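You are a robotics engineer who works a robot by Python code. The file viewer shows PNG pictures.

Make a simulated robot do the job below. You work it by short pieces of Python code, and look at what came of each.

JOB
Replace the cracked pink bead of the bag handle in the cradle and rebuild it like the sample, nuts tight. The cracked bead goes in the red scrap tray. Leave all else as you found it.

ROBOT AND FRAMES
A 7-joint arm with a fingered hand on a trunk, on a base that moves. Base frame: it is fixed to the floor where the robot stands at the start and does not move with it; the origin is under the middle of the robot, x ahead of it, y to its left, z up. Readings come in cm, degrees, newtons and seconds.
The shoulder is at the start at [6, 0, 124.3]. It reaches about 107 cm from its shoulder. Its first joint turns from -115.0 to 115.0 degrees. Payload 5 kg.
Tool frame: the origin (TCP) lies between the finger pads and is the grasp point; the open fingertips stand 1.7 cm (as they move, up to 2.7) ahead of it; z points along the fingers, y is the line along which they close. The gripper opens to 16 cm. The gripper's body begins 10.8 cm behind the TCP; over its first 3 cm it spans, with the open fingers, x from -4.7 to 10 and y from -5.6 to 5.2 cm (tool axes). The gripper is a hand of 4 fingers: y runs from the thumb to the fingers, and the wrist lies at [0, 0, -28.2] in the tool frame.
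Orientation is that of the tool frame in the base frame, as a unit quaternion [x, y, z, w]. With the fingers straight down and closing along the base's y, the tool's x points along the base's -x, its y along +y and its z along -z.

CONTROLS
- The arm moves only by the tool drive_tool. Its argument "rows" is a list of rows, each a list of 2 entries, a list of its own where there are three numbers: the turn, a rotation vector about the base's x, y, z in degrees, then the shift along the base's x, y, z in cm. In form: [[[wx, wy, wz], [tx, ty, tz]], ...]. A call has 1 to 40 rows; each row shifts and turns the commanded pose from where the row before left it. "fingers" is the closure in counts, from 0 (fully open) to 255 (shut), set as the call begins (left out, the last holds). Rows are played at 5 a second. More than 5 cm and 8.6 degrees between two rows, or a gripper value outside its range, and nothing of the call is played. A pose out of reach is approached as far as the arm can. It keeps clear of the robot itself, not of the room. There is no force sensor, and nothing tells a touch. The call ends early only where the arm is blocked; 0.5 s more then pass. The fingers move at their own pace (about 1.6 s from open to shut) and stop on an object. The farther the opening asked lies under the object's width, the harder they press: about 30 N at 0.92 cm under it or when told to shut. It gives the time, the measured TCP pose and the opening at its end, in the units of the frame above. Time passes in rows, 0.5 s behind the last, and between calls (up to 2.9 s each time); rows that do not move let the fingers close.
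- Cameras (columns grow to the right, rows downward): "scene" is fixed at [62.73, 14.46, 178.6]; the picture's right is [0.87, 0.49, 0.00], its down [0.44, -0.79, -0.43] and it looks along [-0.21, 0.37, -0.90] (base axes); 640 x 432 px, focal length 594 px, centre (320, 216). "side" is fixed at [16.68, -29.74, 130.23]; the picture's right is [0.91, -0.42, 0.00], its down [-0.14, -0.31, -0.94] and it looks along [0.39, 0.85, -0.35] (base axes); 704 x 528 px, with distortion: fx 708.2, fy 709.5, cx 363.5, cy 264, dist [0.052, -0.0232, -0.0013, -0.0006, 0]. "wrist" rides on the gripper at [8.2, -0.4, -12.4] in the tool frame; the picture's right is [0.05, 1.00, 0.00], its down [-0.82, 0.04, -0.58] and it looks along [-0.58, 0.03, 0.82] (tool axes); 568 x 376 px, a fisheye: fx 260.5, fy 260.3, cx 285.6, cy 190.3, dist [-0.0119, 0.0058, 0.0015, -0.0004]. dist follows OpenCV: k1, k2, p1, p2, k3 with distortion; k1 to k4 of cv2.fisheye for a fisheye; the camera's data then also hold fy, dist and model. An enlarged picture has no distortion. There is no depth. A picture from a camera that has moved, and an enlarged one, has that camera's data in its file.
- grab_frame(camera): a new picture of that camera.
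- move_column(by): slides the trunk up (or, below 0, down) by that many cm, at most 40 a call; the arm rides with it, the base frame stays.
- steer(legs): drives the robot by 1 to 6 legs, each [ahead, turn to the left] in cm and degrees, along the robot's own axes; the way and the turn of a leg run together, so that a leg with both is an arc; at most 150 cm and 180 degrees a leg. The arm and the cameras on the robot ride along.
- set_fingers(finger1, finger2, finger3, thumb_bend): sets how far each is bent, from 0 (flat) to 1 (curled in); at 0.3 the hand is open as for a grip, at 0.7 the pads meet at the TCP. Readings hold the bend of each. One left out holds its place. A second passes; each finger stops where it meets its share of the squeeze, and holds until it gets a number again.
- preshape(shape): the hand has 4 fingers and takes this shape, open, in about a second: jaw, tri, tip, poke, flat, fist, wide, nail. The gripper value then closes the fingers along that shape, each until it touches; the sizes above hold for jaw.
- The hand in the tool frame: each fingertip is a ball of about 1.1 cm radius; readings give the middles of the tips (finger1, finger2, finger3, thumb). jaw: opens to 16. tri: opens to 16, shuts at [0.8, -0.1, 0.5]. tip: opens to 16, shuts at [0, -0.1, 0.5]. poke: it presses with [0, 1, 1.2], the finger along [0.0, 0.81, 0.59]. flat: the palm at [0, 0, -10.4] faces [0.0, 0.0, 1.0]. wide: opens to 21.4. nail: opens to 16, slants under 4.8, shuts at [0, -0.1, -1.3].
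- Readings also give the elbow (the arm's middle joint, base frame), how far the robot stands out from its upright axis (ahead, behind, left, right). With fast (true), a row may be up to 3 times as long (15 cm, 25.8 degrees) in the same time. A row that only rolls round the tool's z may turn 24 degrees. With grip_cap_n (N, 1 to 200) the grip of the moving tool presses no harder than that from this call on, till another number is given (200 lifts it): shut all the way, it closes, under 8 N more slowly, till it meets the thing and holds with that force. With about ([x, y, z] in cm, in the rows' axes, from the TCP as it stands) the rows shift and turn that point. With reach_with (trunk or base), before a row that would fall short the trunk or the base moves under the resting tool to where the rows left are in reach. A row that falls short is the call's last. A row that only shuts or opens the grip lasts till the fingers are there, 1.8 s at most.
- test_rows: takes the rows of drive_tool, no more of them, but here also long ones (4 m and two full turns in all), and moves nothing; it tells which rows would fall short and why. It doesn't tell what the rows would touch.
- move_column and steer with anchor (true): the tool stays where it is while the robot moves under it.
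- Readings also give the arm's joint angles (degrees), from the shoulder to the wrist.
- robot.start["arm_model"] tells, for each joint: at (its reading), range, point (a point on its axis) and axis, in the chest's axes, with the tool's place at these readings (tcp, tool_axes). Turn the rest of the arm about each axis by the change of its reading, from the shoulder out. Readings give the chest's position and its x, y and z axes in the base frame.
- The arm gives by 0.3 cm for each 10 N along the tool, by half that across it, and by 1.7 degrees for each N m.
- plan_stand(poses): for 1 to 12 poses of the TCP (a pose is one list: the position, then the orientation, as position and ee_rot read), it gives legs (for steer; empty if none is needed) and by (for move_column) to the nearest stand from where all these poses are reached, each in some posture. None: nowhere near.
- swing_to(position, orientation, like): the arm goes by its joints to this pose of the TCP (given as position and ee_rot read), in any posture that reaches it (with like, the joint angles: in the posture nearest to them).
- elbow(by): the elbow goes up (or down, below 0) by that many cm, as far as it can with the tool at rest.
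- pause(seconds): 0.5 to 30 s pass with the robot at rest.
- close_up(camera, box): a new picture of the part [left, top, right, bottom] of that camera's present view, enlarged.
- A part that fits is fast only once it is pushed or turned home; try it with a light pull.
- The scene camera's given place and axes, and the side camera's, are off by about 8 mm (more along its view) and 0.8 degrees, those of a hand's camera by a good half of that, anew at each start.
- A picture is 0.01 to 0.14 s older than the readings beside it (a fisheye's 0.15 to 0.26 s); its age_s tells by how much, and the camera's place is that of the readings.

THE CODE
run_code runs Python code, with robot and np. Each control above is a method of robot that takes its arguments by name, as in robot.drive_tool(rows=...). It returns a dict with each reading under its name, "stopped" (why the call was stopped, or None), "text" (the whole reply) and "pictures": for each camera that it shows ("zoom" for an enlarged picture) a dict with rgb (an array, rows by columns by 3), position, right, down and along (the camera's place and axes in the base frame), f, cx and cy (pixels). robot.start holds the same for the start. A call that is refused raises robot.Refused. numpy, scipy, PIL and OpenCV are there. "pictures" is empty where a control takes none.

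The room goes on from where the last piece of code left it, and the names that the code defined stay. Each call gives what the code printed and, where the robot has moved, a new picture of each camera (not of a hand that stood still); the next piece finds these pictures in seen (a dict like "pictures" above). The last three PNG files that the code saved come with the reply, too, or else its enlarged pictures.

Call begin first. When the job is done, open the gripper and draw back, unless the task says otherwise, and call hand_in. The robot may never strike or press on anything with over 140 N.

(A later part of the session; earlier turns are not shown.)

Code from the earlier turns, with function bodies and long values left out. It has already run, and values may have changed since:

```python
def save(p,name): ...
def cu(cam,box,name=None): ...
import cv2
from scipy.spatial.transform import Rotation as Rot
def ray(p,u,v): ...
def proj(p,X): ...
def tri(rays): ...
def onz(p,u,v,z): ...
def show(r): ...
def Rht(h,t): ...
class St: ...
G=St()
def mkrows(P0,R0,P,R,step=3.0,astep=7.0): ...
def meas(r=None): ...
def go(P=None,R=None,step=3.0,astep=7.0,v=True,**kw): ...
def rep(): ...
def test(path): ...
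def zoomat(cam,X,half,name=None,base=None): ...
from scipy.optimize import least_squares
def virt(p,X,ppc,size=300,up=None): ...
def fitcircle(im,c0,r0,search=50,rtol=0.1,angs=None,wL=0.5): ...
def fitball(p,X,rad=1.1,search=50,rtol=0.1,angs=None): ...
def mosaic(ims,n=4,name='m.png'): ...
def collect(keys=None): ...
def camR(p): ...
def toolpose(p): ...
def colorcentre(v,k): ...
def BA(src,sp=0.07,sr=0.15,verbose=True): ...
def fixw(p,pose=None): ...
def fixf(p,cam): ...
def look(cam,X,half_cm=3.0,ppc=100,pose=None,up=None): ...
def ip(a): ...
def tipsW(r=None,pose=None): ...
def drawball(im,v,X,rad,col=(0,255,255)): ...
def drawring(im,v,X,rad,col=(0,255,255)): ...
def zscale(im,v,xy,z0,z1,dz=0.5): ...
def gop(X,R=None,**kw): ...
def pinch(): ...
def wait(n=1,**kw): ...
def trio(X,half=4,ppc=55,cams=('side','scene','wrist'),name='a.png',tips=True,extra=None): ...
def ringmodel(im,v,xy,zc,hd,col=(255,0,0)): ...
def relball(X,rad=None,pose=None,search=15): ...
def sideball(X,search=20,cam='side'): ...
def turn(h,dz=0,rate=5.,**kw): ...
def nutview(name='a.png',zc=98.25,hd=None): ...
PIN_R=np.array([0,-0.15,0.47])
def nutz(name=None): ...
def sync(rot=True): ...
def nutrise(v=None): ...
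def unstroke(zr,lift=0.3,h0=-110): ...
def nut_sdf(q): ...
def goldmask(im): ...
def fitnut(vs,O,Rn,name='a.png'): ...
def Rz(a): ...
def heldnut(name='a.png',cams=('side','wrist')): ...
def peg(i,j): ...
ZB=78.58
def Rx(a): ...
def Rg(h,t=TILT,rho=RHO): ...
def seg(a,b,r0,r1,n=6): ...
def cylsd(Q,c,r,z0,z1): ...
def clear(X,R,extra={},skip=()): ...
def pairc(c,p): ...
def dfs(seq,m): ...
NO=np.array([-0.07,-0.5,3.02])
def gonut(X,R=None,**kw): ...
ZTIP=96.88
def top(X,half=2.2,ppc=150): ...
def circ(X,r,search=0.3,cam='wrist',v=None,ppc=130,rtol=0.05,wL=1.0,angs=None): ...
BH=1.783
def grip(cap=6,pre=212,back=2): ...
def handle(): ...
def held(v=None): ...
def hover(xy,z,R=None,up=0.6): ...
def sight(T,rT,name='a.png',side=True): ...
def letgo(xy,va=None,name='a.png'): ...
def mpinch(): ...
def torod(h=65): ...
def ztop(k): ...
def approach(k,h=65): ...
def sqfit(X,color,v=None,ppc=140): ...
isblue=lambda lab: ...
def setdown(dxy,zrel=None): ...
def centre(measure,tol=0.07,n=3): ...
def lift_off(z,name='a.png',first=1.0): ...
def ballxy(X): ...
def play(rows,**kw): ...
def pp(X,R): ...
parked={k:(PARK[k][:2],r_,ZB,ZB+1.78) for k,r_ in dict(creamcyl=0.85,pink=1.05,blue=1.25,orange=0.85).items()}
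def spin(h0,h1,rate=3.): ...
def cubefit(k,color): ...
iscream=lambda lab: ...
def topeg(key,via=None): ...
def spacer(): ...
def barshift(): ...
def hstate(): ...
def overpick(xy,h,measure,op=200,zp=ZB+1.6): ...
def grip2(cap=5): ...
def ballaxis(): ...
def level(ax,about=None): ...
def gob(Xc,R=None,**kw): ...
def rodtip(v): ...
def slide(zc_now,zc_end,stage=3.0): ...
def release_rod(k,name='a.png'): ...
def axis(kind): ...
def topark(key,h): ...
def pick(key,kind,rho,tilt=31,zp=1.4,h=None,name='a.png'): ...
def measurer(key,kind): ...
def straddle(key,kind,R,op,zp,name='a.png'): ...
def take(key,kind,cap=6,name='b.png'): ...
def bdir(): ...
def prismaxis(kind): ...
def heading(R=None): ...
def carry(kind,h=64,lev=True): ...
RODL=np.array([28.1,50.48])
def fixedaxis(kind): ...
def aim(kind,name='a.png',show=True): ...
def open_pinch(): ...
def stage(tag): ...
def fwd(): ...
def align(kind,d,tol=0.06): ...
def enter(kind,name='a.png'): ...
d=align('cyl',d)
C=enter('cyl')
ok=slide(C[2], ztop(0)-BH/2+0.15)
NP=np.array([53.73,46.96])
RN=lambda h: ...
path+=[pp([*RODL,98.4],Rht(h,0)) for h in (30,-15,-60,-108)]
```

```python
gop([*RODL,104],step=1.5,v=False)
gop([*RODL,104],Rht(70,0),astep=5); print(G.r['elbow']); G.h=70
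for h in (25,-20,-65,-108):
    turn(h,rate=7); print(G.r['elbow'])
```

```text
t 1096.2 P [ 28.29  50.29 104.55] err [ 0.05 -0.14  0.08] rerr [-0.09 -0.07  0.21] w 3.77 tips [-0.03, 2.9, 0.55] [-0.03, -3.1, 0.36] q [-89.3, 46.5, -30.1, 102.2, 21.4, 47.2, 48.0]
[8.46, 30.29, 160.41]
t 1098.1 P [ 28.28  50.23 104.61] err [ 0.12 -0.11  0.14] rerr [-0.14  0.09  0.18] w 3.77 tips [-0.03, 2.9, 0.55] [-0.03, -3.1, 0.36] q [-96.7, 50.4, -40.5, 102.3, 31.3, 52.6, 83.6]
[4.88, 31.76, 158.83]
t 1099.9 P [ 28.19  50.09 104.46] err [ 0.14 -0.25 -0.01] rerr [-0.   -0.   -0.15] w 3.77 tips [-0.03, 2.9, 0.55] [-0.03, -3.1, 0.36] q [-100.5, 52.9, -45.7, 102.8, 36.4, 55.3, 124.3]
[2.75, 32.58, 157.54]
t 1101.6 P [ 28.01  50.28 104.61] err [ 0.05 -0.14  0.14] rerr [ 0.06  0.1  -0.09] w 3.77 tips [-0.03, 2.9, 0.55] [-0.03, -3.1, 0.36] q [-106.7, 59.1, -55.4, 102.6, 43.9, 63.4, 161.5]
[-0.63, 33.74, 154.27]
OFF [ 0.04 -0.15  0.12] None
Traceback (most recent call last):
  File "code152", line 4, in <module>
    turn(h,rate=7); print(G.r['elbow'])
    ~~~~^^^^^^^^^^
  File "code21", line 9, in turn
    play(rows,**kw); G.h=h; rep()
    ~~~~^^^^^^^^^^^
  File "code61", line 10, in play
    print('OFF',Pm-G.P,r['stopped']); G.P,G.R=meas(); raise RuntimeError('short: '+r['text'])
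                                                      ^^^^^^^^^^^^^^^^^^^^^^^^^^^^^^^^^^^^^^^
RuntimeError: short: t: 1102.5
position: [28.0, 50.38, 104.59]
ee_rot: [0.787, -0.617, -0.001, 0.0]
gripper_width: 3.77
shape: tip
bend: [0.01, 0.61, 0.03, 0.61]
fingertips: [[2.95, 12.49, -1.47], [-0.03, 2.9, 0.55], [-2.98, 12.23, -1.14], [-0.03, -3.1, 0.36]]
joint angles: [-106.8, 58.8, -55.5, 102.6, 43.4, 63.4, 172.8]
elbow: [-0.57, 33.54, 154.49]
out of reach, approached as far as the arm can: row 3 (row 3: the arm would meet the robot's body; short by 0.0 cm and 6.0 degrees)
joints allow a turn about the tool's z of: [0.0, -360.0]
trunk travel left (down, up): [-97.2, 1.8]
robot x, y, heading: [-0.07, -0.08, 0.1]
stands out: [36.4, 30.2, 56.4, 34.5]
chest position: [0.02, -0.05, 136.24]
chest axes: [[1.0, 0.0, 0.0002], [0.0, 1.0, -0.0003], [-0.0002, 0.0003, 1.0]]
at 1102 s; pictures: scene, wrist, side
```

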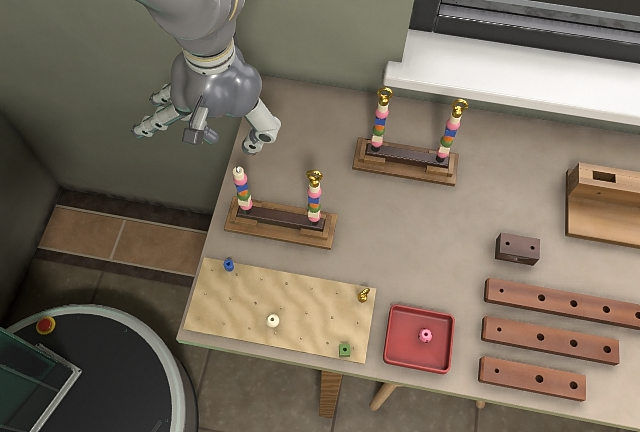

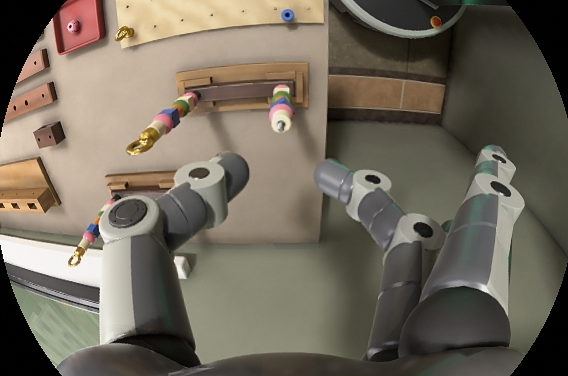

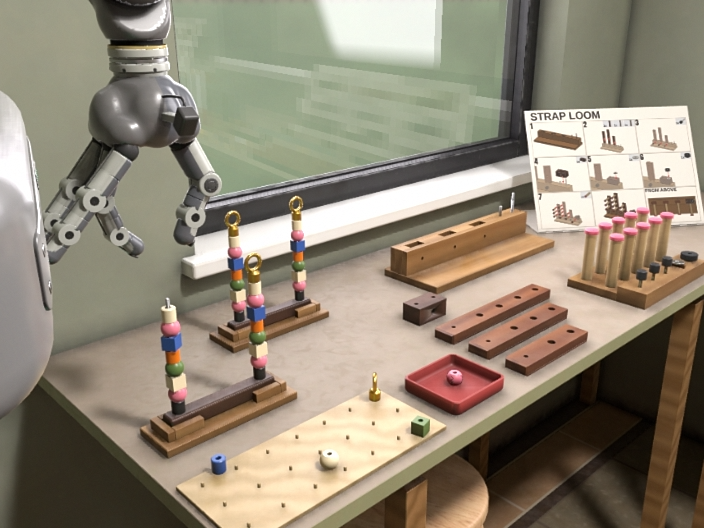

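```python
sync(); 
go(G.P+[0,0,4],step=2,v=False)
gop([40,35,110],Rht(-20,0),step=2.5,astep=5,v=False); gop([48,25,110],Rht(40,0),step=2.5,astep=6); print(G.r['elbow'])
q=np.array(G.r['joint angles']); 
like=[-5,50,25,100,160,-45,-90]
try:
    G.r=robot.swing_to(position=G.P.tolist(),orientation=Rot.from_matrix(G.R).as_quat().tolist(),like=like); rep(); print(G.r['elbow'],G.r['chest position'],G.r['stopped'])
except robot.Refused as e: print('refused',e)
```

```text
OFF [ 0.08 -0.07 -3.85] None
Traceback (most recent call last):
  File "code153", line 2, in <module>
    go(G.P+[0,0,4],step=2,v=False)
    ~~^^^^^^^^^^^^^^^^^^^^^^^^^^^^
  File "code7", line 30, in go
    r=play(mkrows(G.P,G.R,P,R,step,astep),**kw)
  File "code61", line 10, in play
    print('OFF',Pm-G.P,r['stopped']); G.P,G.R=meas(); raise RuntimeError('short: '+r['text'])
                                                      ^^^^^^^^^^^^^^^^^^^^^^^^^^^^^^^^^^^^^^^
RuntimeError: short: t: 1103.1
position: [28.0, 50.23, 104.79]
ee_rot: [0.788, -0.615, -0.001, 0.0]
gripper_width: 3.77
shape: tip
bend: [0.01, 0.61, 0.03, 0.61]
fingertips: [[2.95, 12.49, -1.47], [-0.03, 2.9, 0.55], [-2.98, 12.23, -1.14], [-0.03, -3.1, 0.36]]
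joint angles: [-106.8, 58.7, -55.5, 102.6, 43.3, 63.4, 172.6]
elbow: [-0.73, 33.95, 154.64]
out of reach, approached as far as the arm can: row 1 (row 1: the arm would meet the robot's body; short by 1.9 cm and 0.0 degrees)
joints allow a turn about the tool's z of: [0.0, -360.0]
trunk travel left (down, up): [-97.2, 1.8]
robot x, y, heading: [-0.07, -0.08, 0.1]
stands out: [36.5, 30.2, 56.4, 34.5]
chest position: [0.05, -0.05, 136.24]
chest axes: [[1.0, 0.0, -0.0001], [0.0, 1.0, -0.0002], [0.0001, 0.0002, 1.0]]
at 1103 s; pictures: scene, wrist, side
```

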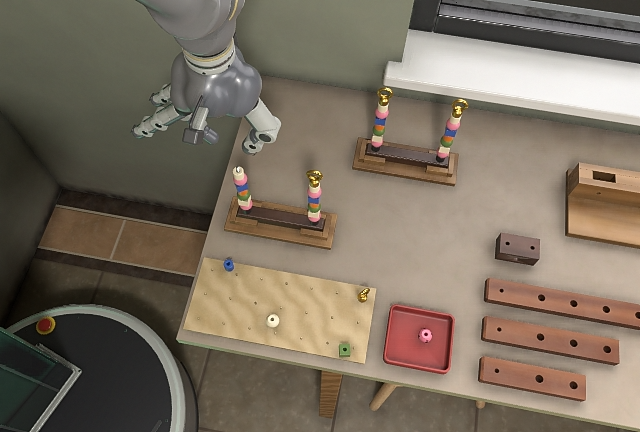

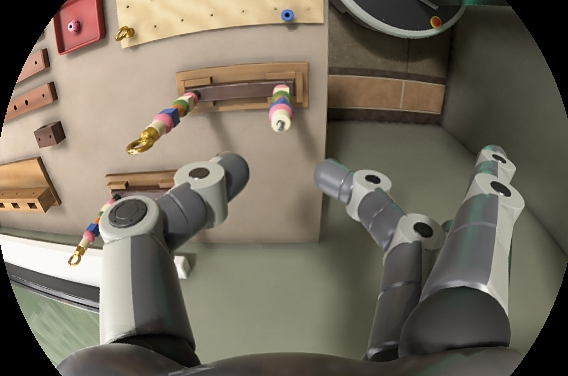

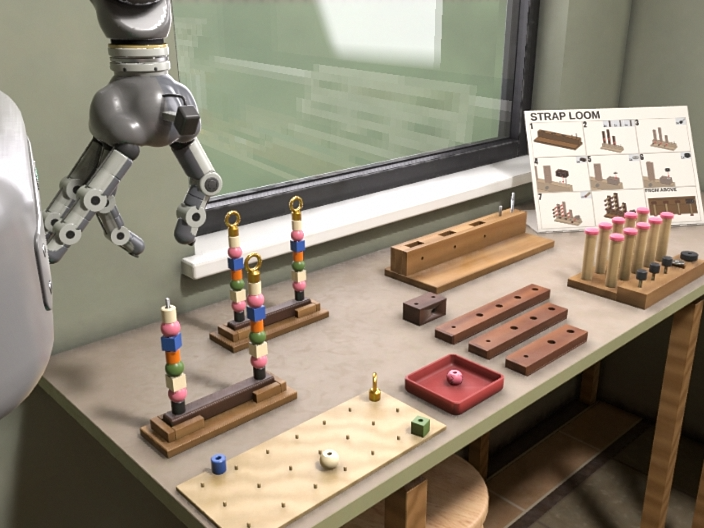

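```python
sync(); X=pinch()
test([pp(X,Rht(-20,0)),pp([40,38,105],Rht(10,0)),pp([48,25,110],Rht(40,0))])
gop(X,Rht(-20,0),astep=5); 
gop([40,38,105],Rht(10,0),step=2,astep=5); gop([48,25,110],Rht(40,0),step=2.5,astep=6); print(G.r['elbow'])
```

```text
every row is in reach
fingertips at the last pose, as now bent (base frame): [[58.4, 17.2, 111.9], [49.9, 22.7, 109.8], [53.6, 13.6, 111.6], [46.1, 27.3, 110.0]]
t 1105.9 P [ 28.17  50.04 104.84] err [ 0.08 -0.09  0.05] rerr [-0.02 -0.11 -0.04] w 3.77 tips [-0.03, 2.9, 0.55] [-0.03, -3.1, 0.36] q [-98.6, 50.9, -42.8, 102.8, 32.9, 53.5, 127.4]
t 1108.3 P [ 40.06  37.91 105.48] err [0.03 0.06 0.01] rerr [ 0.22  0.13 -0.24] w 3.77 tips [-0.03, 2.9, 0.55] [-0.03, -3.1, 0.36] q [-76.6, 43.2, -35.3, 110.5, 27.6, 45.2, 85.1]
t 1110.2 P [ 48.04  24.88 110.51] err [-0.06 -0.01  0.04] rerr [0.32 0.12 0.09] w 3.77 tips [-0.03, 2.9, 0.55] [-0.03, -3.1, 0.36] q [-56.1, 33.2, -30.7, 114.3, 14.8, 45.8, 46.4]
[21.09, 18.95, 167.02]
at 1110 s; pictures: scene, wrist, side
```

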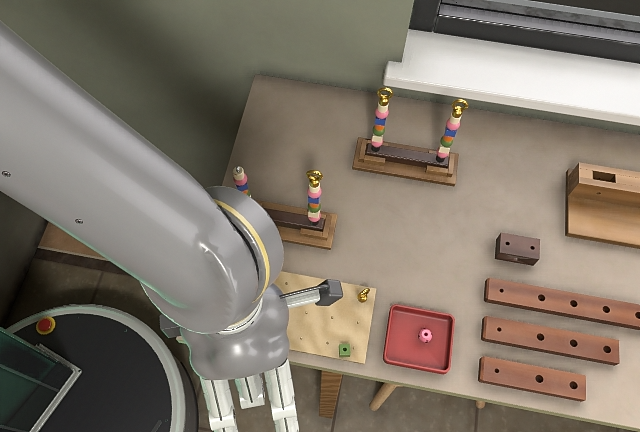

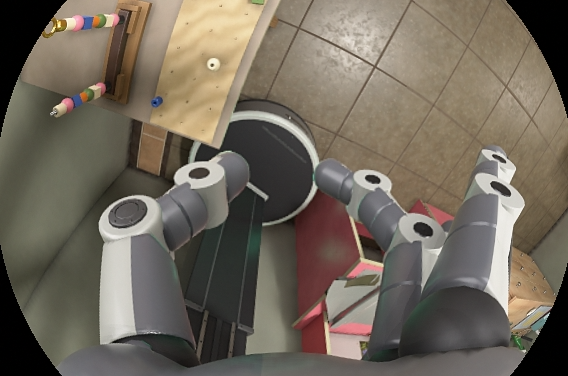

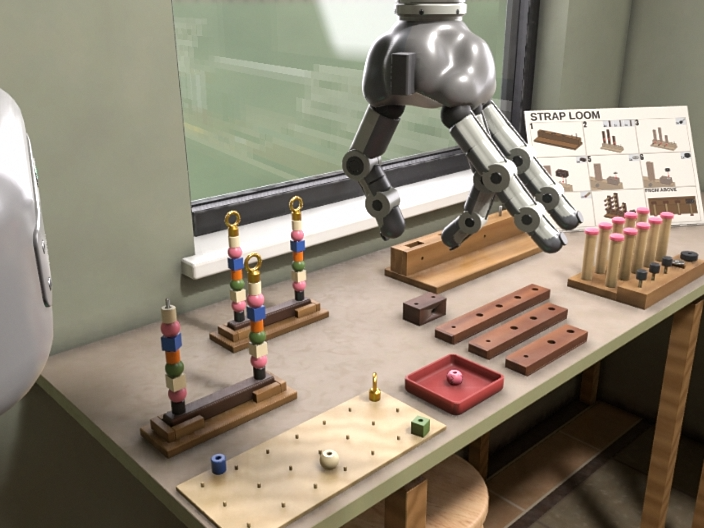

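```python
AM=robot.start['arm_model']
def fk(q,chest=None):
    Tm=np.eye(4); pts=[]
    for a0,p,ax,a in zip(AM['at'],AM['point'],AM['axis'],q):
        Rj=Rot.from_rotvec(np.array(ax)/np.linalg.norm(ax)*np.radians(a-a0)).as_matrix(); M=np.eye(4); M[:3,:3]=Rj; M[:3,3]=np.array(p)-Rj@p
        pts.append((Tm@np.r_[p,1])[:3]); Tm=Tm@M
    ch=np.array(chest if chest is not None else G.r['chest position'])
    return (Tm@np.r_[AM['tcp'],1])[:3]+ch,Tm[:3,:3]@np.array(AM['tool_axes']).T,np.array(pts)+ch
q=np.array(G.r['joint angles']); P,R,pts=fk(q); print(P-meas()[0],Rot.from_matrix(R@G.R.T).as_rotvec(degrees=True))
def ik(P,R,q0,j3):
    def f(x):
        p,r,_=fk(x); return np.r_[p-P,Rot.from_matrix(r@R.T).as_rotvec(degrees=True)*0.3,(x[2]-j3)*0.3]
    s=least_squares(f,q0); return s.x.round(1),round(s.cost,4)
for j3 in (10,20,30,40):
    print(j3,'here',ik(G.P,G.R,[-5,50,25,100,160,-45,-90],j3),'rod',ik(*pp([*RODL,98.4],Rht(70,0)),[-45,50,25,100,160,-45,-110],j3),'nut',ik(*pp([*NP,81.2],RN(64)),[-25,70,25,80,160,-35,-110],j3))
q1=ik(G.P,G.R,[-5,50,25,100,160,-45,-90],35)[0]
for s in np.linspace(0,1,7):
    p,r,pts=fk(q+(q1-q)*s); print(round(s,2),p,'elbow',pts[3],'tip3',p+r@[-3,12.5,-1.5])
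```

```text
[-0.05  0.24 -0.09] [0.35 0.1  0.11]
10 here (array([-21.9,  29.8,  10. , 114.3, 182.7, -42.5, -81.6]), np.float64(0.0)) rod (array([-58.2,  49.1,  10. , 100.9, 174.7, -36.3, -73.3]), np.float64(0.0)) nut (array([-41.1,  81.6,  10. ,  61.1, 166.6, -44.3, -80.3]), np.float64(0.0))
20 here (array([-13.6,  30.9,  20. , 114.3, 174.6, -43.6, -74.3]), np.float64(0.0)) rod (array([-50.4,  50.7,  20. , 100.9, 161.5, -39. , -62.1]), np.float64(0.0)) nut (array([-35.7,  83. ,  20. ,  61.1, 152.6, -47.7, -72.1]), np.float64(0.0))
30 here (array([ -5.4,  33. ,  30. , 114.3, 166.4, -45.6, -66.7]), np.float64(0.0)) rod (array([-42.9,  53.5,  30. , 100.9, 149.7, -43.3, -51.7]), np.float64(0.0)) nut (array([-30.6,  85.4,  30. ,  61. , 140.4, -52.5, -65.1]), np.float64(0.0))
40 here (array([  2.6,  36.1,  40. , 114.3, 158.3, -48.8, -58.5]), np.float64(0.0)) rod (array([-35.7,  57.6,  40. , 100.9, 139.7, -49.6, -42.4]), np.float64(0.0)) nut (array([-25.8,  88.7,  40. ,  61. , 129.7, -58.4, -59.5]), np.float64(0.0))
0.0 [ 47.99  25.12 110.42] elbow [ 20.99  18.96 166.75] tip3 [ 53.75  13.62 111.84]
0.17 [ 52.15  32.05 109.63] elbow [ 23.54  17.07 166.49] tip3 [ 58.66  20.87 109.2 ]
0.33 [ 57.21  34.56 110.48] elbow [ 25.76  14.79 166.3 ] tip3 [ 63.47  23.24 110.08]
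0.5 [ 60.8   32.76 111.01] elbow [ 27.6   12.18 166.19] tip3 [ 65.98  20.92 111.7 ]
0.67 [ 60.72  28.72 110.45] elbow [ 29.01   9.3  166.16] tip3 [ 64.84  16.62 112.47]
0.83 [ 56.15  25.37 109.6 ] elbow [ 29.95   6.2  166.21] tip3 [ 60.38  13.44 112.3 ]
1.0 [ 48.1   24.82 110.45] elbow [ 30.39   2.96 166.33] tip3 [ 53.84  13.32 111.96]
at 1110 s; pictures: none, as the robot has not moved
```

```python
G.r=robot.swing_to(position=G.P.tolist(),orientation=Rot.from_matrix(G.R).as_quat().tolist(),like=[2.6,36.1,40,114.3,158.3,-48.8,-58.5]); rep(); print(G.r['elbow'],G.r['chest position'],G.r['stopped'])
sync()
assert G.r['joint angles'][4]>120
gop([40,40,105],Rht(55,0),step=2.5,v=False); gop([*RODL,103],Rht(70,0),step=2,astep=5); print(G.r['elbow']); G.h=70
for h in (25,-20,-65,-112):
    turn(h,rate=7)
turn(70,rate=8.5); print(G.r['elbow'])
```

```text
t 1115.3 P [ 48.18  24.78 110.51] err [ 0.08 -0.11  0.04] rerr [-0.11 -0.04  0.13] w 3.77 tips [-0.03, 2.9, 0.55] [-0.03, -3.1, 0.36] q [4.2, 37.1, 42.4, 114.3, 156.2, -49.9, -56.2]
[31.68, 0.92, 165.15] [-0.04, 0.14, 136.19] None
t 1119.5 P [ 28.13  50.43 103.61] err [-0.11  0.    0.14] rerr [-0.16  0.03 -0.04] w 3.77 tips [-0.03, 2.9, 0.55] [-0.03, -3.1, 0.36] q [-31.2, 55.2, 47.2, 101.8, 141.6, -56.8, -40.2]
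[33.15, 19.78, 156.11]
t 1121.3 P [ 28.08  50.35 103.5 ] err [-0.08  0.01  0.03] rerr [ 0.14 -0.09 -0.04] w 3.77 tips [-0.03, 2.9, 0.55] [-0.03, -3.1, 0.36] q [-36.6, 51.0, 39.1, 102.4, 147.7, -50.7, -1.5]
t 1123.1 P [ 28.    50.24 103.38] err [-0.05 -0.1  -0.09] rerr [ 0.09 -0.13 -0.28] w 3.77 tips [-0.03, 2.9, 0.55] [-0.03, -3.1, 0.36] q [-36.9, 50.8, 38.6, 102.4, 148.4, -50.5, 43.0]
t 1125.0 P [ 27.75  50.4  103.47] err [-0.21 -0.02  0.  ] rerr [0.22 0.13 0.07] w 3.77 tips [-0.03, 2.9, 0.55] [-0.03, -3.1, 0.36] q [-37.3, 50.7, 38.2, 102.3, 148.9, -50.2, 87.5]
t 1126.9 P [ 27.97  50.63 103.56] err [0.01 0.09 0.09] rerr [ 0.06 -0.09 -0.17] w 3.77 tips [-0.03, 2.9, 0.55] [-0.03, -3.1, 0.36] q [-37.0, 51.0, 38.8, 102.1, 148.4, -50.7, 135.1]
t 1131.6 P [ 28.27  50.48 103.62] err [0.03 0.05 0.15] rerr [-0.03 -0.16 -0.04] w 3.77 tips [-0.03, 2.9, 0.55] [-0.03, -3.1, 0.36] q [-17.6, 77.9, 73.6, 101.7, 123.8, -85.5, -19.1]
[41.24, 15.18, 143.47]
at 1132 s; pictures: scene, wrist, side
```

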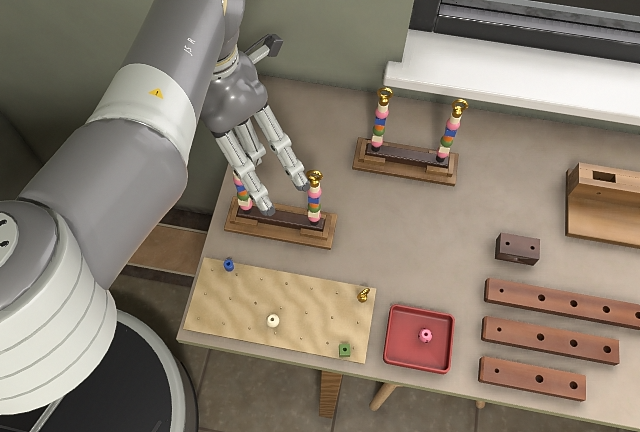

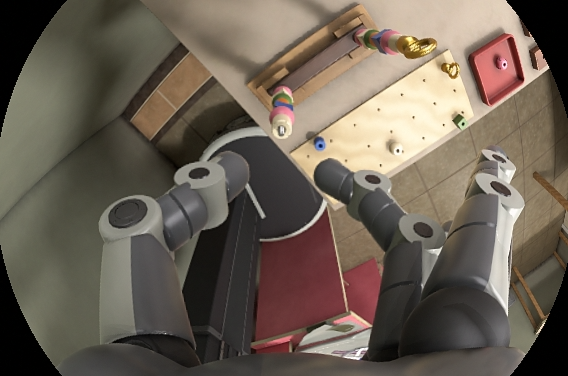

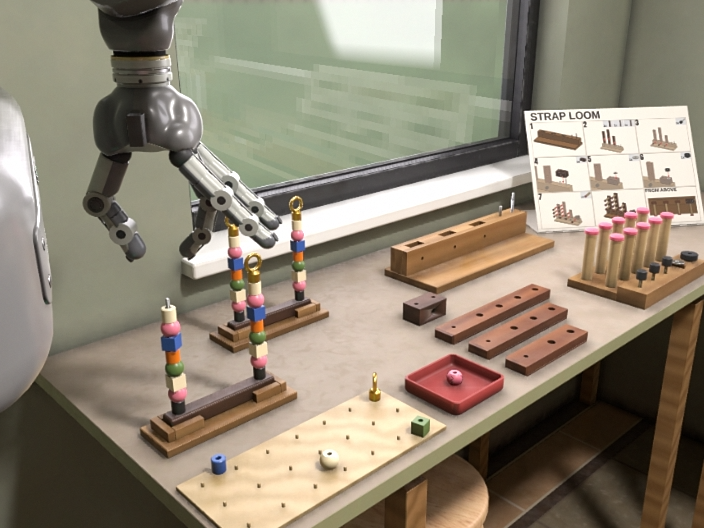

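```python
G.r=robot.elbow(by=14); sync()
gop([*RODL,105],step=1.5,v=False); gop([*NP,105],RN(64),step=2.5,v=False); gop([*NP,85.5],step=2,v=False); wait(1,fingers=205); rep(); print(sync(),G.r['elbow'])
c=np.r_[NP,80.5]
vs=[look(cam,c,3.0,100,pose=(G.P,G.R)) for cam in ('side','wrist')]
o,Rn,q=fitnut(vs,np.r_[NP,ZB],Rz(64))
print('nut bottom',o,'axis',Rn[:,2],'ring heading',np.degrees(np.arctan2(Rn[1,0],Rn[0,0])).round(1),q)
```

```text
t 1140.3 P [53.91 46.73 86.  ] err [ 0.09 -0.18  0.02] rerr [-0.05 -0.05 -0.03] w 3.23 tips [0.01, 2.51, 0.6] [0.09, -2.86, 0.37] q [-26.8, 81.5, 35.7, 66.3, 136.1, -56.8, -60.5]
(array([ 0.11, -0.17, -0.01]), array([-0.05, -0.07, -0.1 ])) [39.72, 19.11, 138.79]
nut bottom [53.84 46.96 78.5 ] axis [-0.01 -0.01  1.  ] ring heading 65.5 0.6423841059602649
at 1140 s; pictures: scene, wrist, side, a.png
```

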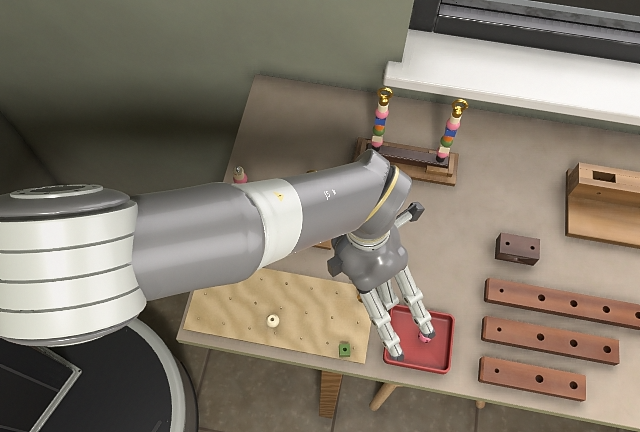

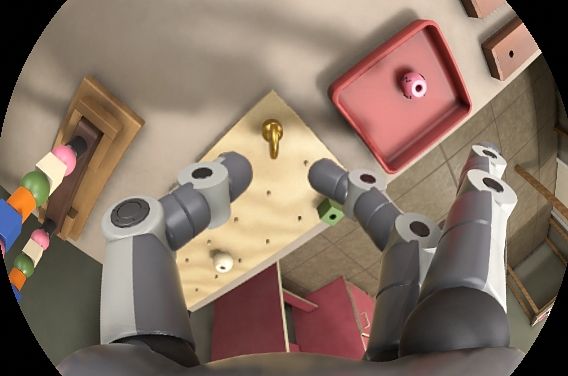

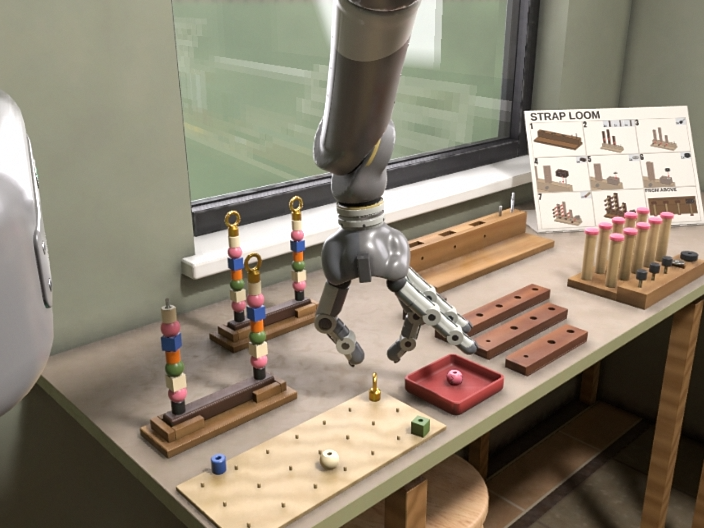

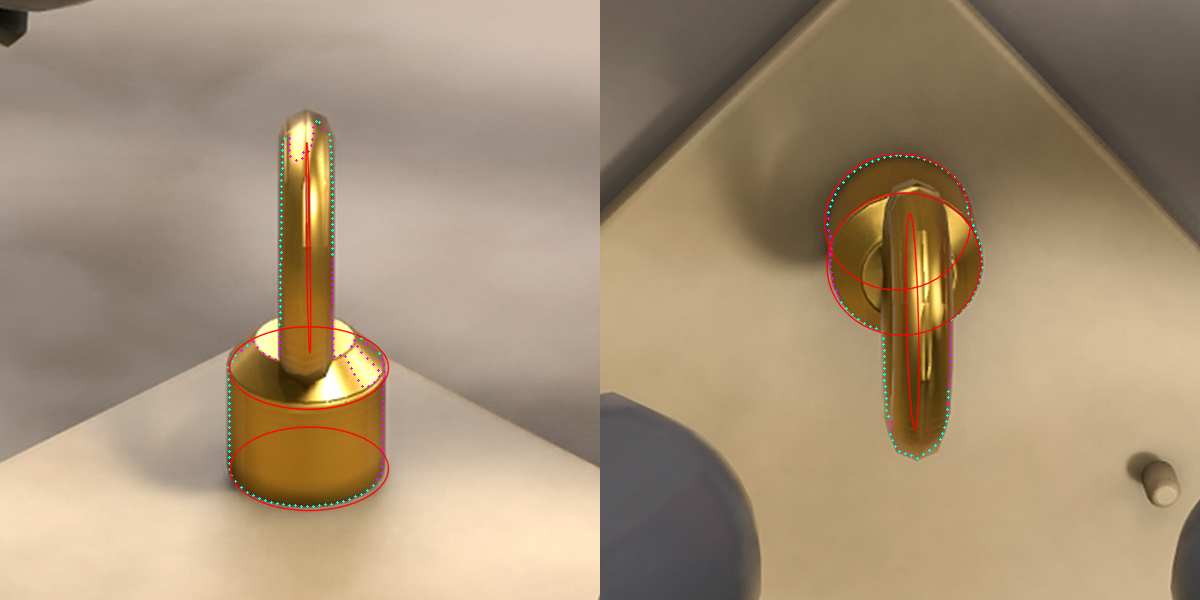

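```python
NC=np.array([53.80,46.95,81.17])
wait(1,fingers=220)
gop(NC+[0,0,2],RN(64.5),step=0.6,v=False); gop(NC,step=0.25,v=False); wait(1); rep(); print(mpinch()-NC,G.r['fingertips'])
def nutcheck(c,hd,name='a.png',cams=('side','wrist')):
    ims=[]
    Tp=[G.P+G.R@np.array(t) for t in G.r['fingertips']]
    for cam in cams:
        v=look(cam,c-[0,0,0.6],3.0,100,pose=(G.P,G.R)); im=v['rgb'].copy(); ringmodel(im,v,c[:2],c[2],hd)
        a,b=proj(v,Tp[1]),proj(v,Tp[3]); cv2.line(im,ip(a),ip(b),(0,255,255),1,cv2.LINE_AA); cv2.drawMarker(im,ip(proj(v,pinch())),(0,255,0),cv2.MARKER_CROSS,14)
        ims.append(im)
    mosaic(ims,len(ims),name)
nutcheck(NC,64.5)
```

```text
t 1144.6 P [53.85 47.01 81.77] err [-0.04  0.1   0.12] rerr [-0.18  0.16 -0.18] w 2.14 tips [0.02, 2.19, 0.53] [0.0, -2.44, 0.42] q [-28.6, 87.5, 34.8, 60.3, 135.1, -55.4, -62.6]
[-0.06  0.06  0.09] [[3.01, 12.55, -1.42], [0.02, 2.19, 0.53], [-2.92, 12.5, -1.49], [0.0, -2.44, 0.42]]
at 1145 s; pictures: scene, wrist, side, a.png
```

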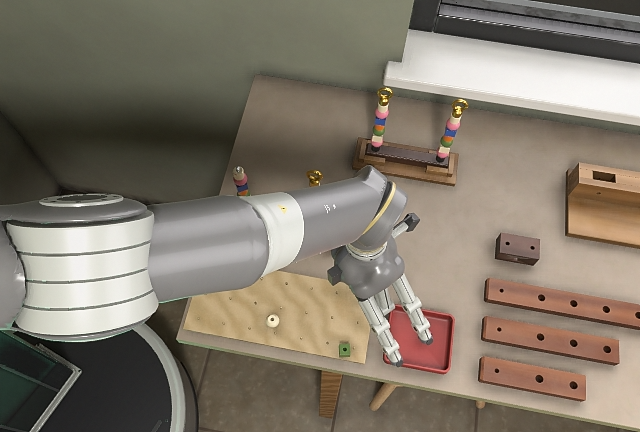

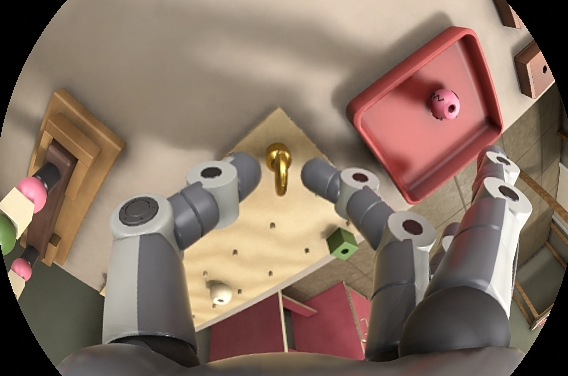

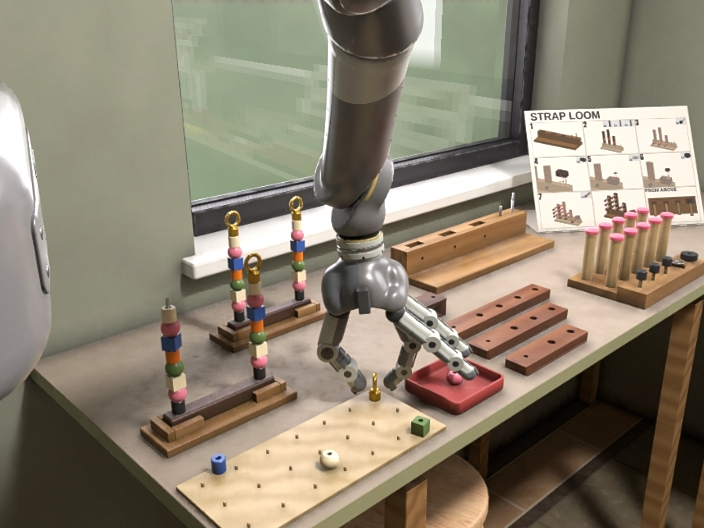

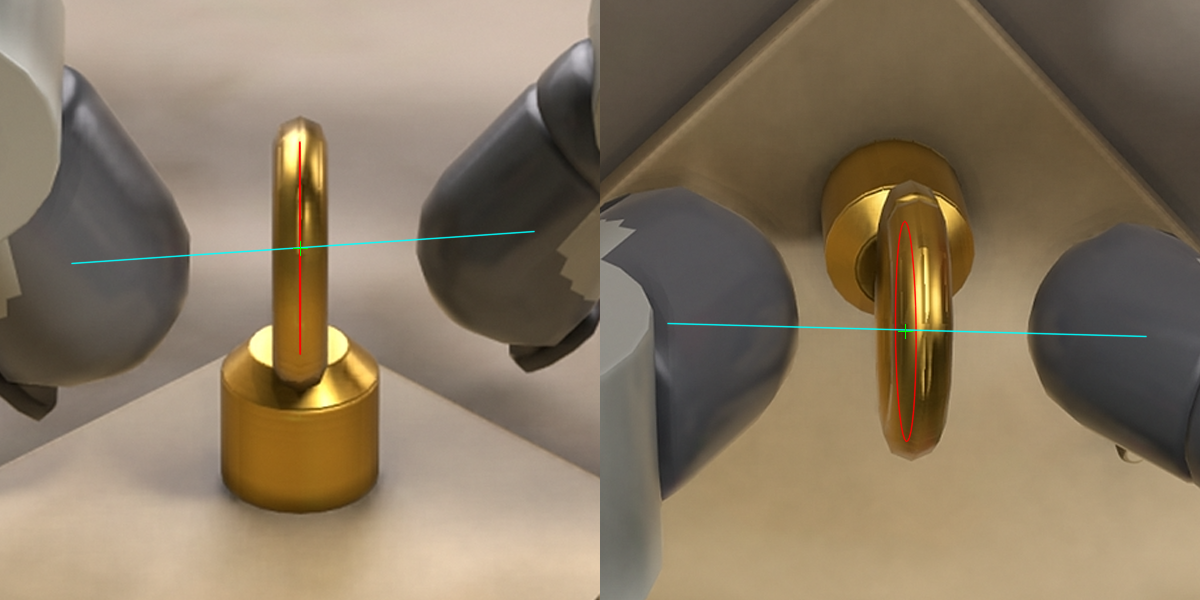

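```python
go(G.P+0.05*fwd()+[0,0,-0.08],v=False)
wait(1,fingers=228); wait(3,fingers=255,grip_cap_n=10); rep()
G.r=robot.set_fingers(finger1=0.0,finger3=0.0)
nutcheck(NC,64.5,'b.png')
go(G.P+[0,0,1.2],step=0.2,v=False); wait(1); rep()
o,Rn=heldnut()
```

```text
t 1147.7 P [53.87 47.04 81.73] err [-0.04  0.09  0.16] rerr [-0.18  0.16 -0.18] w 0.01 tips [0.01, 0.7, 0.64] [-0.02, -1.09, 0.26] q [-28.6, 87.7, 34.8, 60.0, 135.1, -55.4, -62.7]
t 1150.5 P [53.8  46.89 82.78] err [-0.11 -0.06  0.01] rerr [-0.12  0.06 -0.28] w 11.78 tips [0.01, 0.7, 0.64] [0.05, -1.05, 0.46] q [-28.2, 86.2, 35.0, 61.7, 135.2, -55.7, -62.1]
nut bottom [53.66 46.96 79.5 ] axis [ 0.05 -0.06  1.  ] tilt 4.8 ring heading 60.5 in tool [-0.1  -0.56  3.23] inl 0.32
at 1151 s; pictures: scene, wrist, side, b.png, a.png
```

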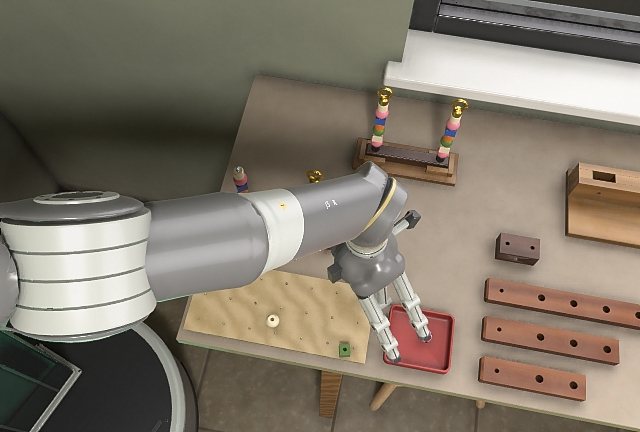

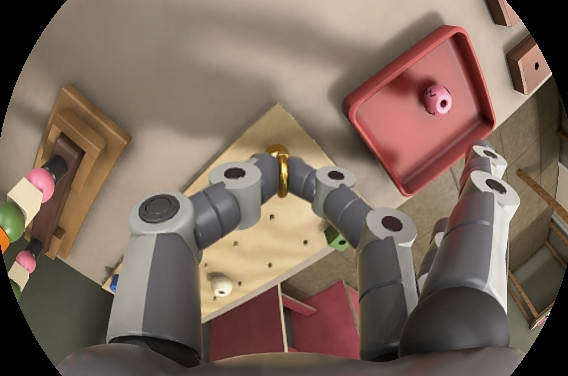

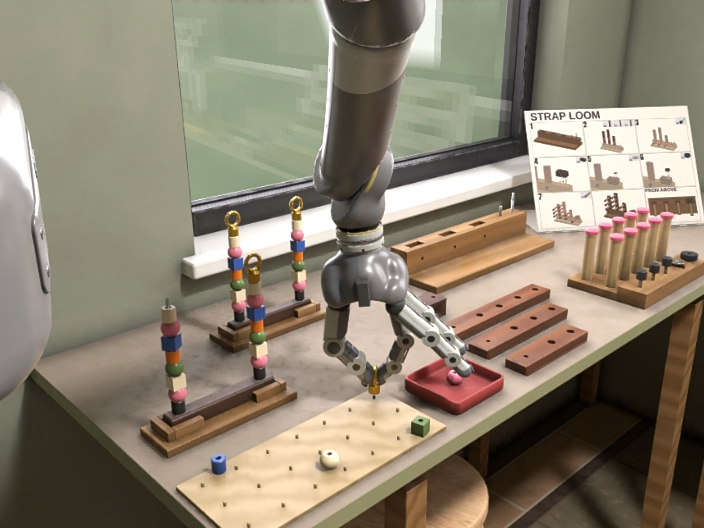

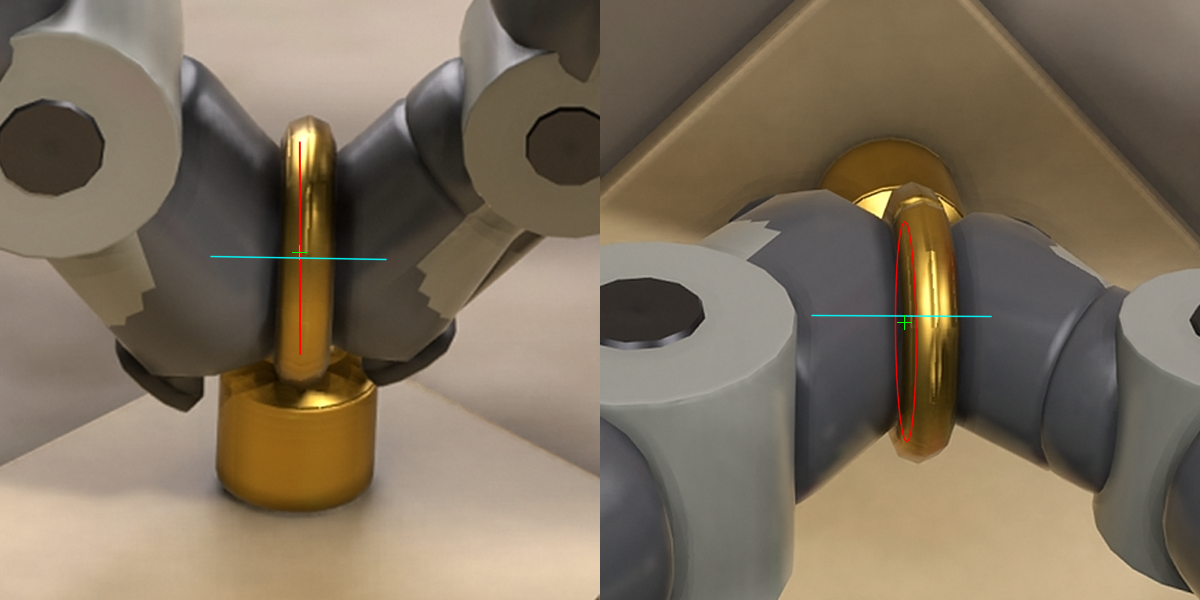

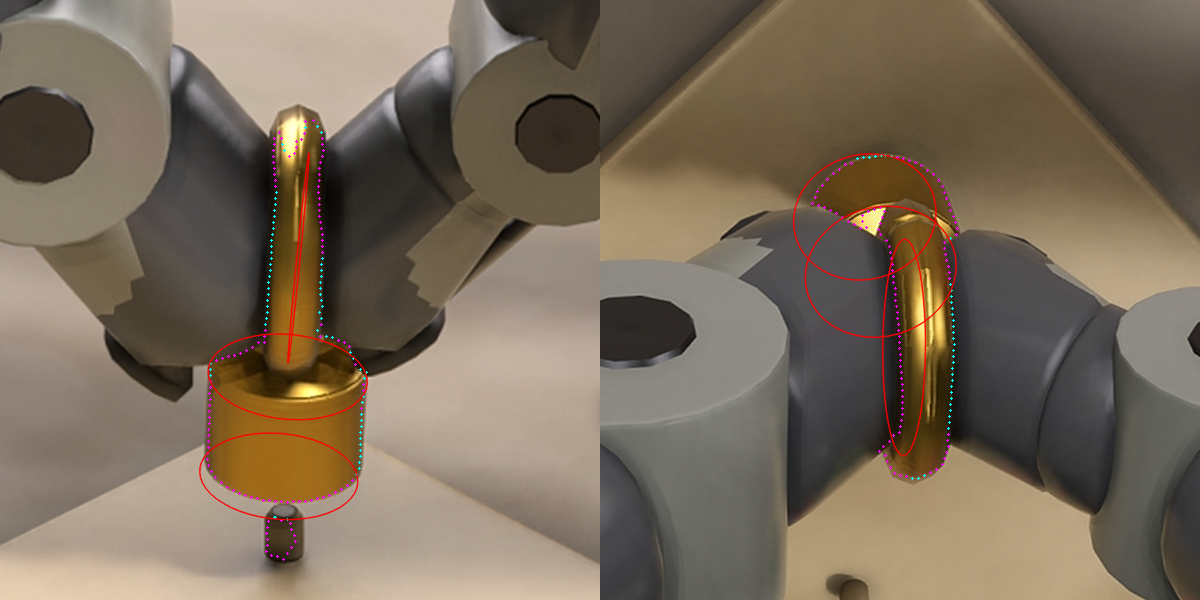

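```python
del parked['nut']
gop([*pinch()[:2],105],step=1.8,v=False)
gop([*RODL,105],RN(68),step=2.0,v=False)
gonut([*RODL,ZTIP+1.8],step=0.8,v=False); gonut([*RODL,ZTIP+0.8],step=0.3,v=False); wait(1); rep(); print(sync(),G.r['elbow'])
o,Rn=heldnut()
```

```text
t 1159.3 P [ 28.04  50.6  100.73] err [-0.27  0.13 -0.  ] rerr [0.18 0.03 0.06] w 11.78 tips [0.01, 0.7, 0.64] [0.05, -1.05, 0.46] q [-39.2, 55.7, 39.5, 101.1, 137.6, -53.9, -33.5]
(array([-0.18,  0.16,  0.07]), array([0.15, 0.04, 0.04])) [30.36, 23.36, 155.85]
nut bottom [28.01 50.59 97.64] axis [0.05 0.02 1.  ] tilt 3.4 ring heading 68.3 in tool [-0.08 -0.41  3.13] inl 0.41
at 1159 s; pictures: scene, wrist, side, a.png
```

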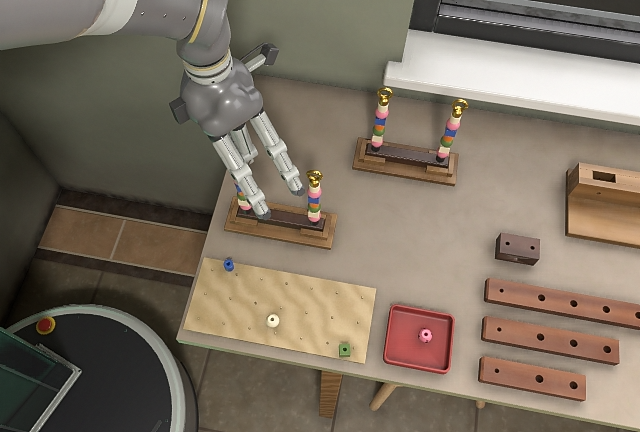

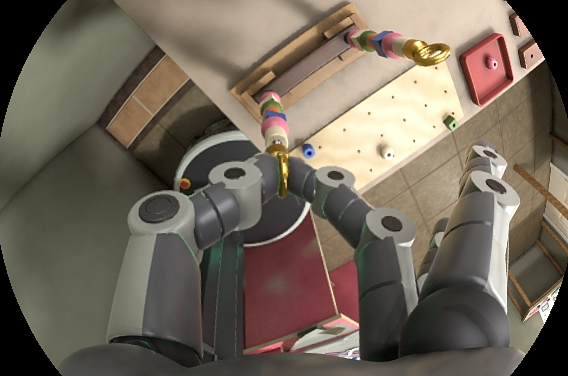

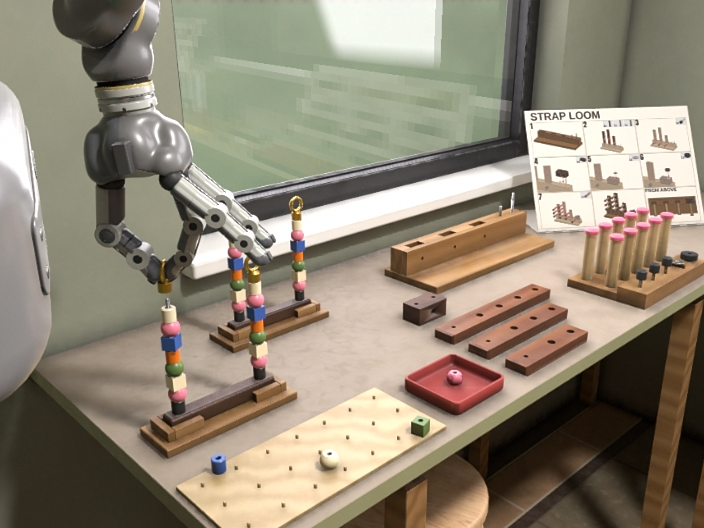

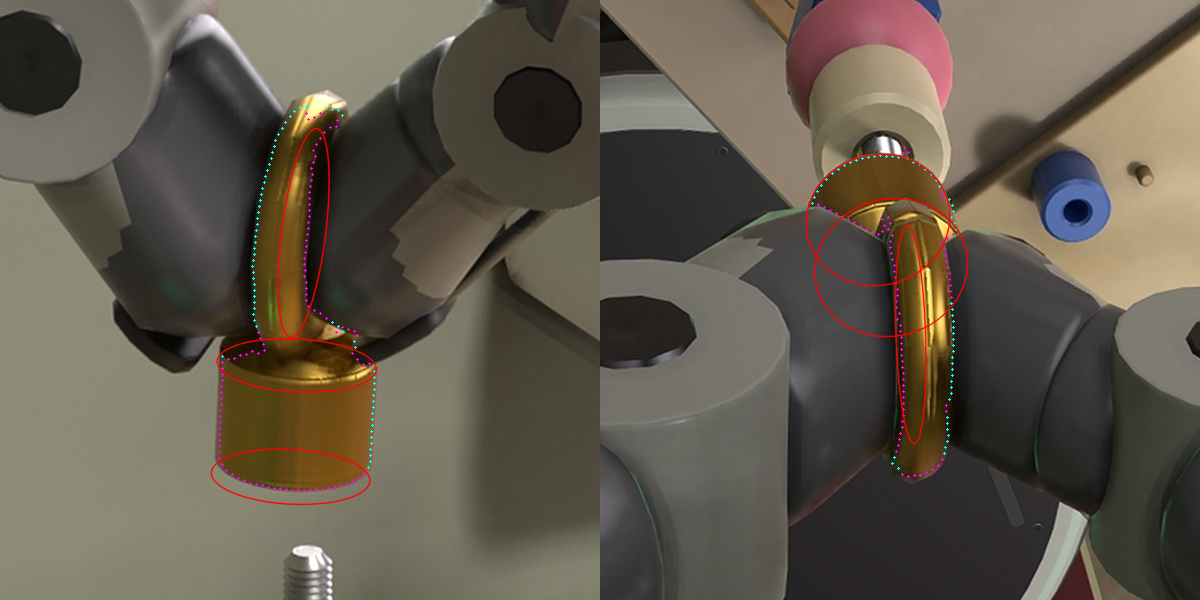

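```python
NO=np.array([-0.08,-0.48,3.03])
Xn=G.P+G.R@NO
gonut(Xn+[0.12,-0.05,-0.3],Rht(68,0)@Rx(-7.8),step=0.15,astep=1,v=False); wait(1); rep()
vs=look('side',[*RODL,97.4],2.0,180); vw=top([*RODL,96.8],2.0,180)
a=vs['rgb'].copy(); b=vw['rgb'].copy()
Xn=G.P+G.R@NO; print(Xn)
drawring(a,vs,Xn,0.8,(255,0,0)); drawring(b,vw,Xn,0.8,(255,0,0))
for im,v in ((a,vs),(b,vw)): drawring(im,v,[*RODL,95.72],0.72,(0,255,0)); drawring(im,v,[*RODL,ZTIP],0.148,(0,255,255))
mosaic([a,b],2,'a.png')
```

```text
t 1160.5 P [ 28.11  50.53 100.39] err [-0.04 -0.09 -0.12] rerr [ 0.2  -0.   -0.13] w 11.78 tips [0.01, 0.7, 0.64] [0.05, -1.05, 0.46] q [-41.6, 55.6, 37.8, 100.9, 136.6, -54.6, -30.9]
[28.06 50.57 97.44]
at 1161 s; pictures: scene, wrist, side, a.png
```

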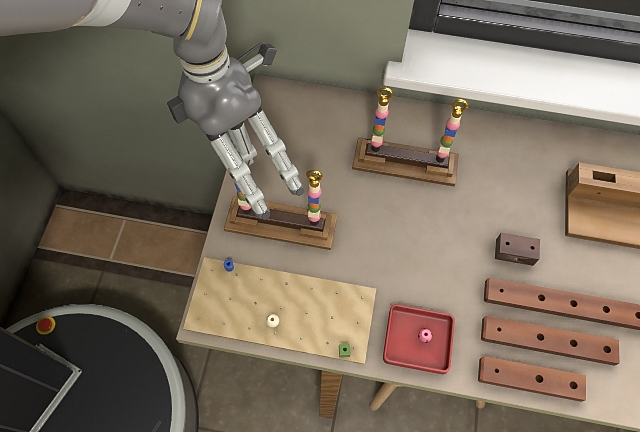

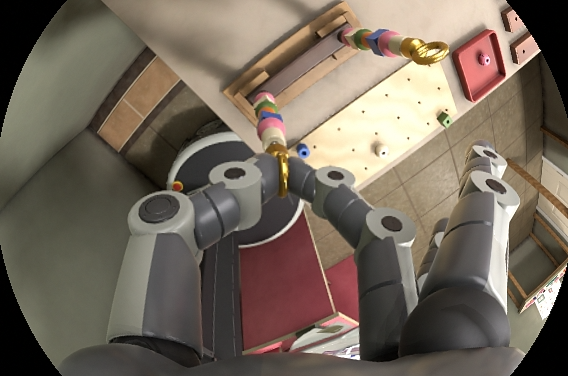

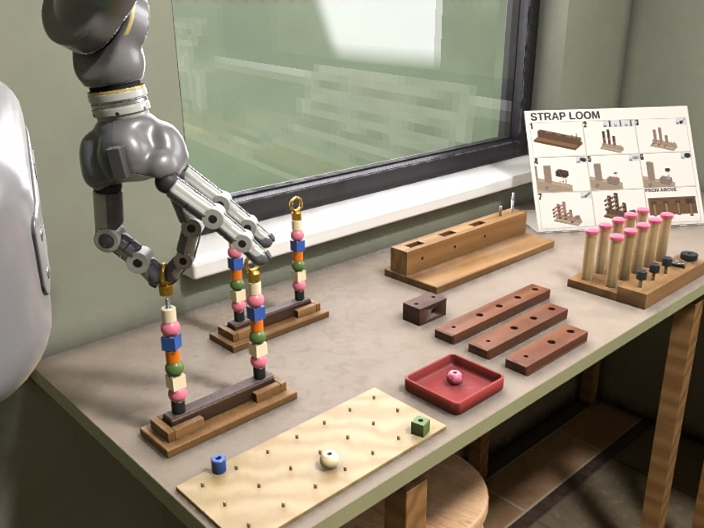

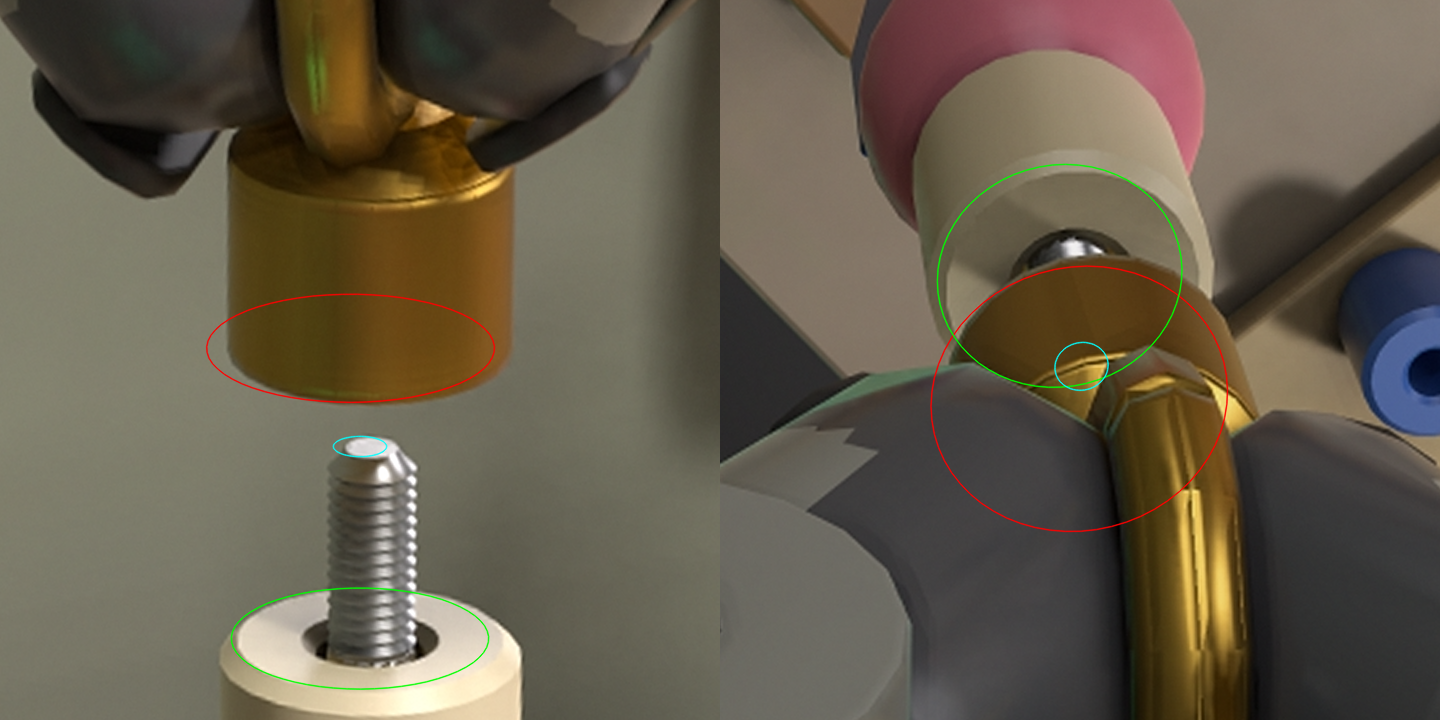

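```python
NO=NO+G.R.T@(0.09*bdir()+0.075*fwd()+[0,0,-0.07])
def nutalign(name='a.png',ref=RODL):
    vs=look('side',[*RODL,97.0],2.0,180); vw=top([*RODL,96.6],2.0,180)
    a=vs['rgb'].copy(); b=vw['rgb'].copy(); Xn=G.P+G.R@NO; print('nut',Xn)
    for im,v in ((a,vs),(b,vw)):
        drawring(im,v,Xn+[0,0,0.05],0.8,(255,0,0)); drawring(im,v,[*Xn[:2],95.72],0.745,(0,255,0))
    drawring(a,vs,[*Xn[:2],ZTIP],0.148,(0,255,255))
    mosaic([a,b],2,name)
go(G.P-0.15*fwd()+[0,0,-0.25],step=0.1,v=False); wait(1); rep(); nutalign()
```

```text
t 1161.8 P [ 28.01  50.3  100.37] err [-0.08 -0.18  0.11] rerr [ 0.2  -0.   -0.13] w 11.78 tips [0.01, 0.7, 0.64] [0.05, -1.05, 0.46] q [-41.6, 55.6, 37.7, 101.2, 136.2, -54.2, -30.6]
nut [28.12 50.47 97.12]
at 1162 s; pictures: scene, wrist, side, a.png
```

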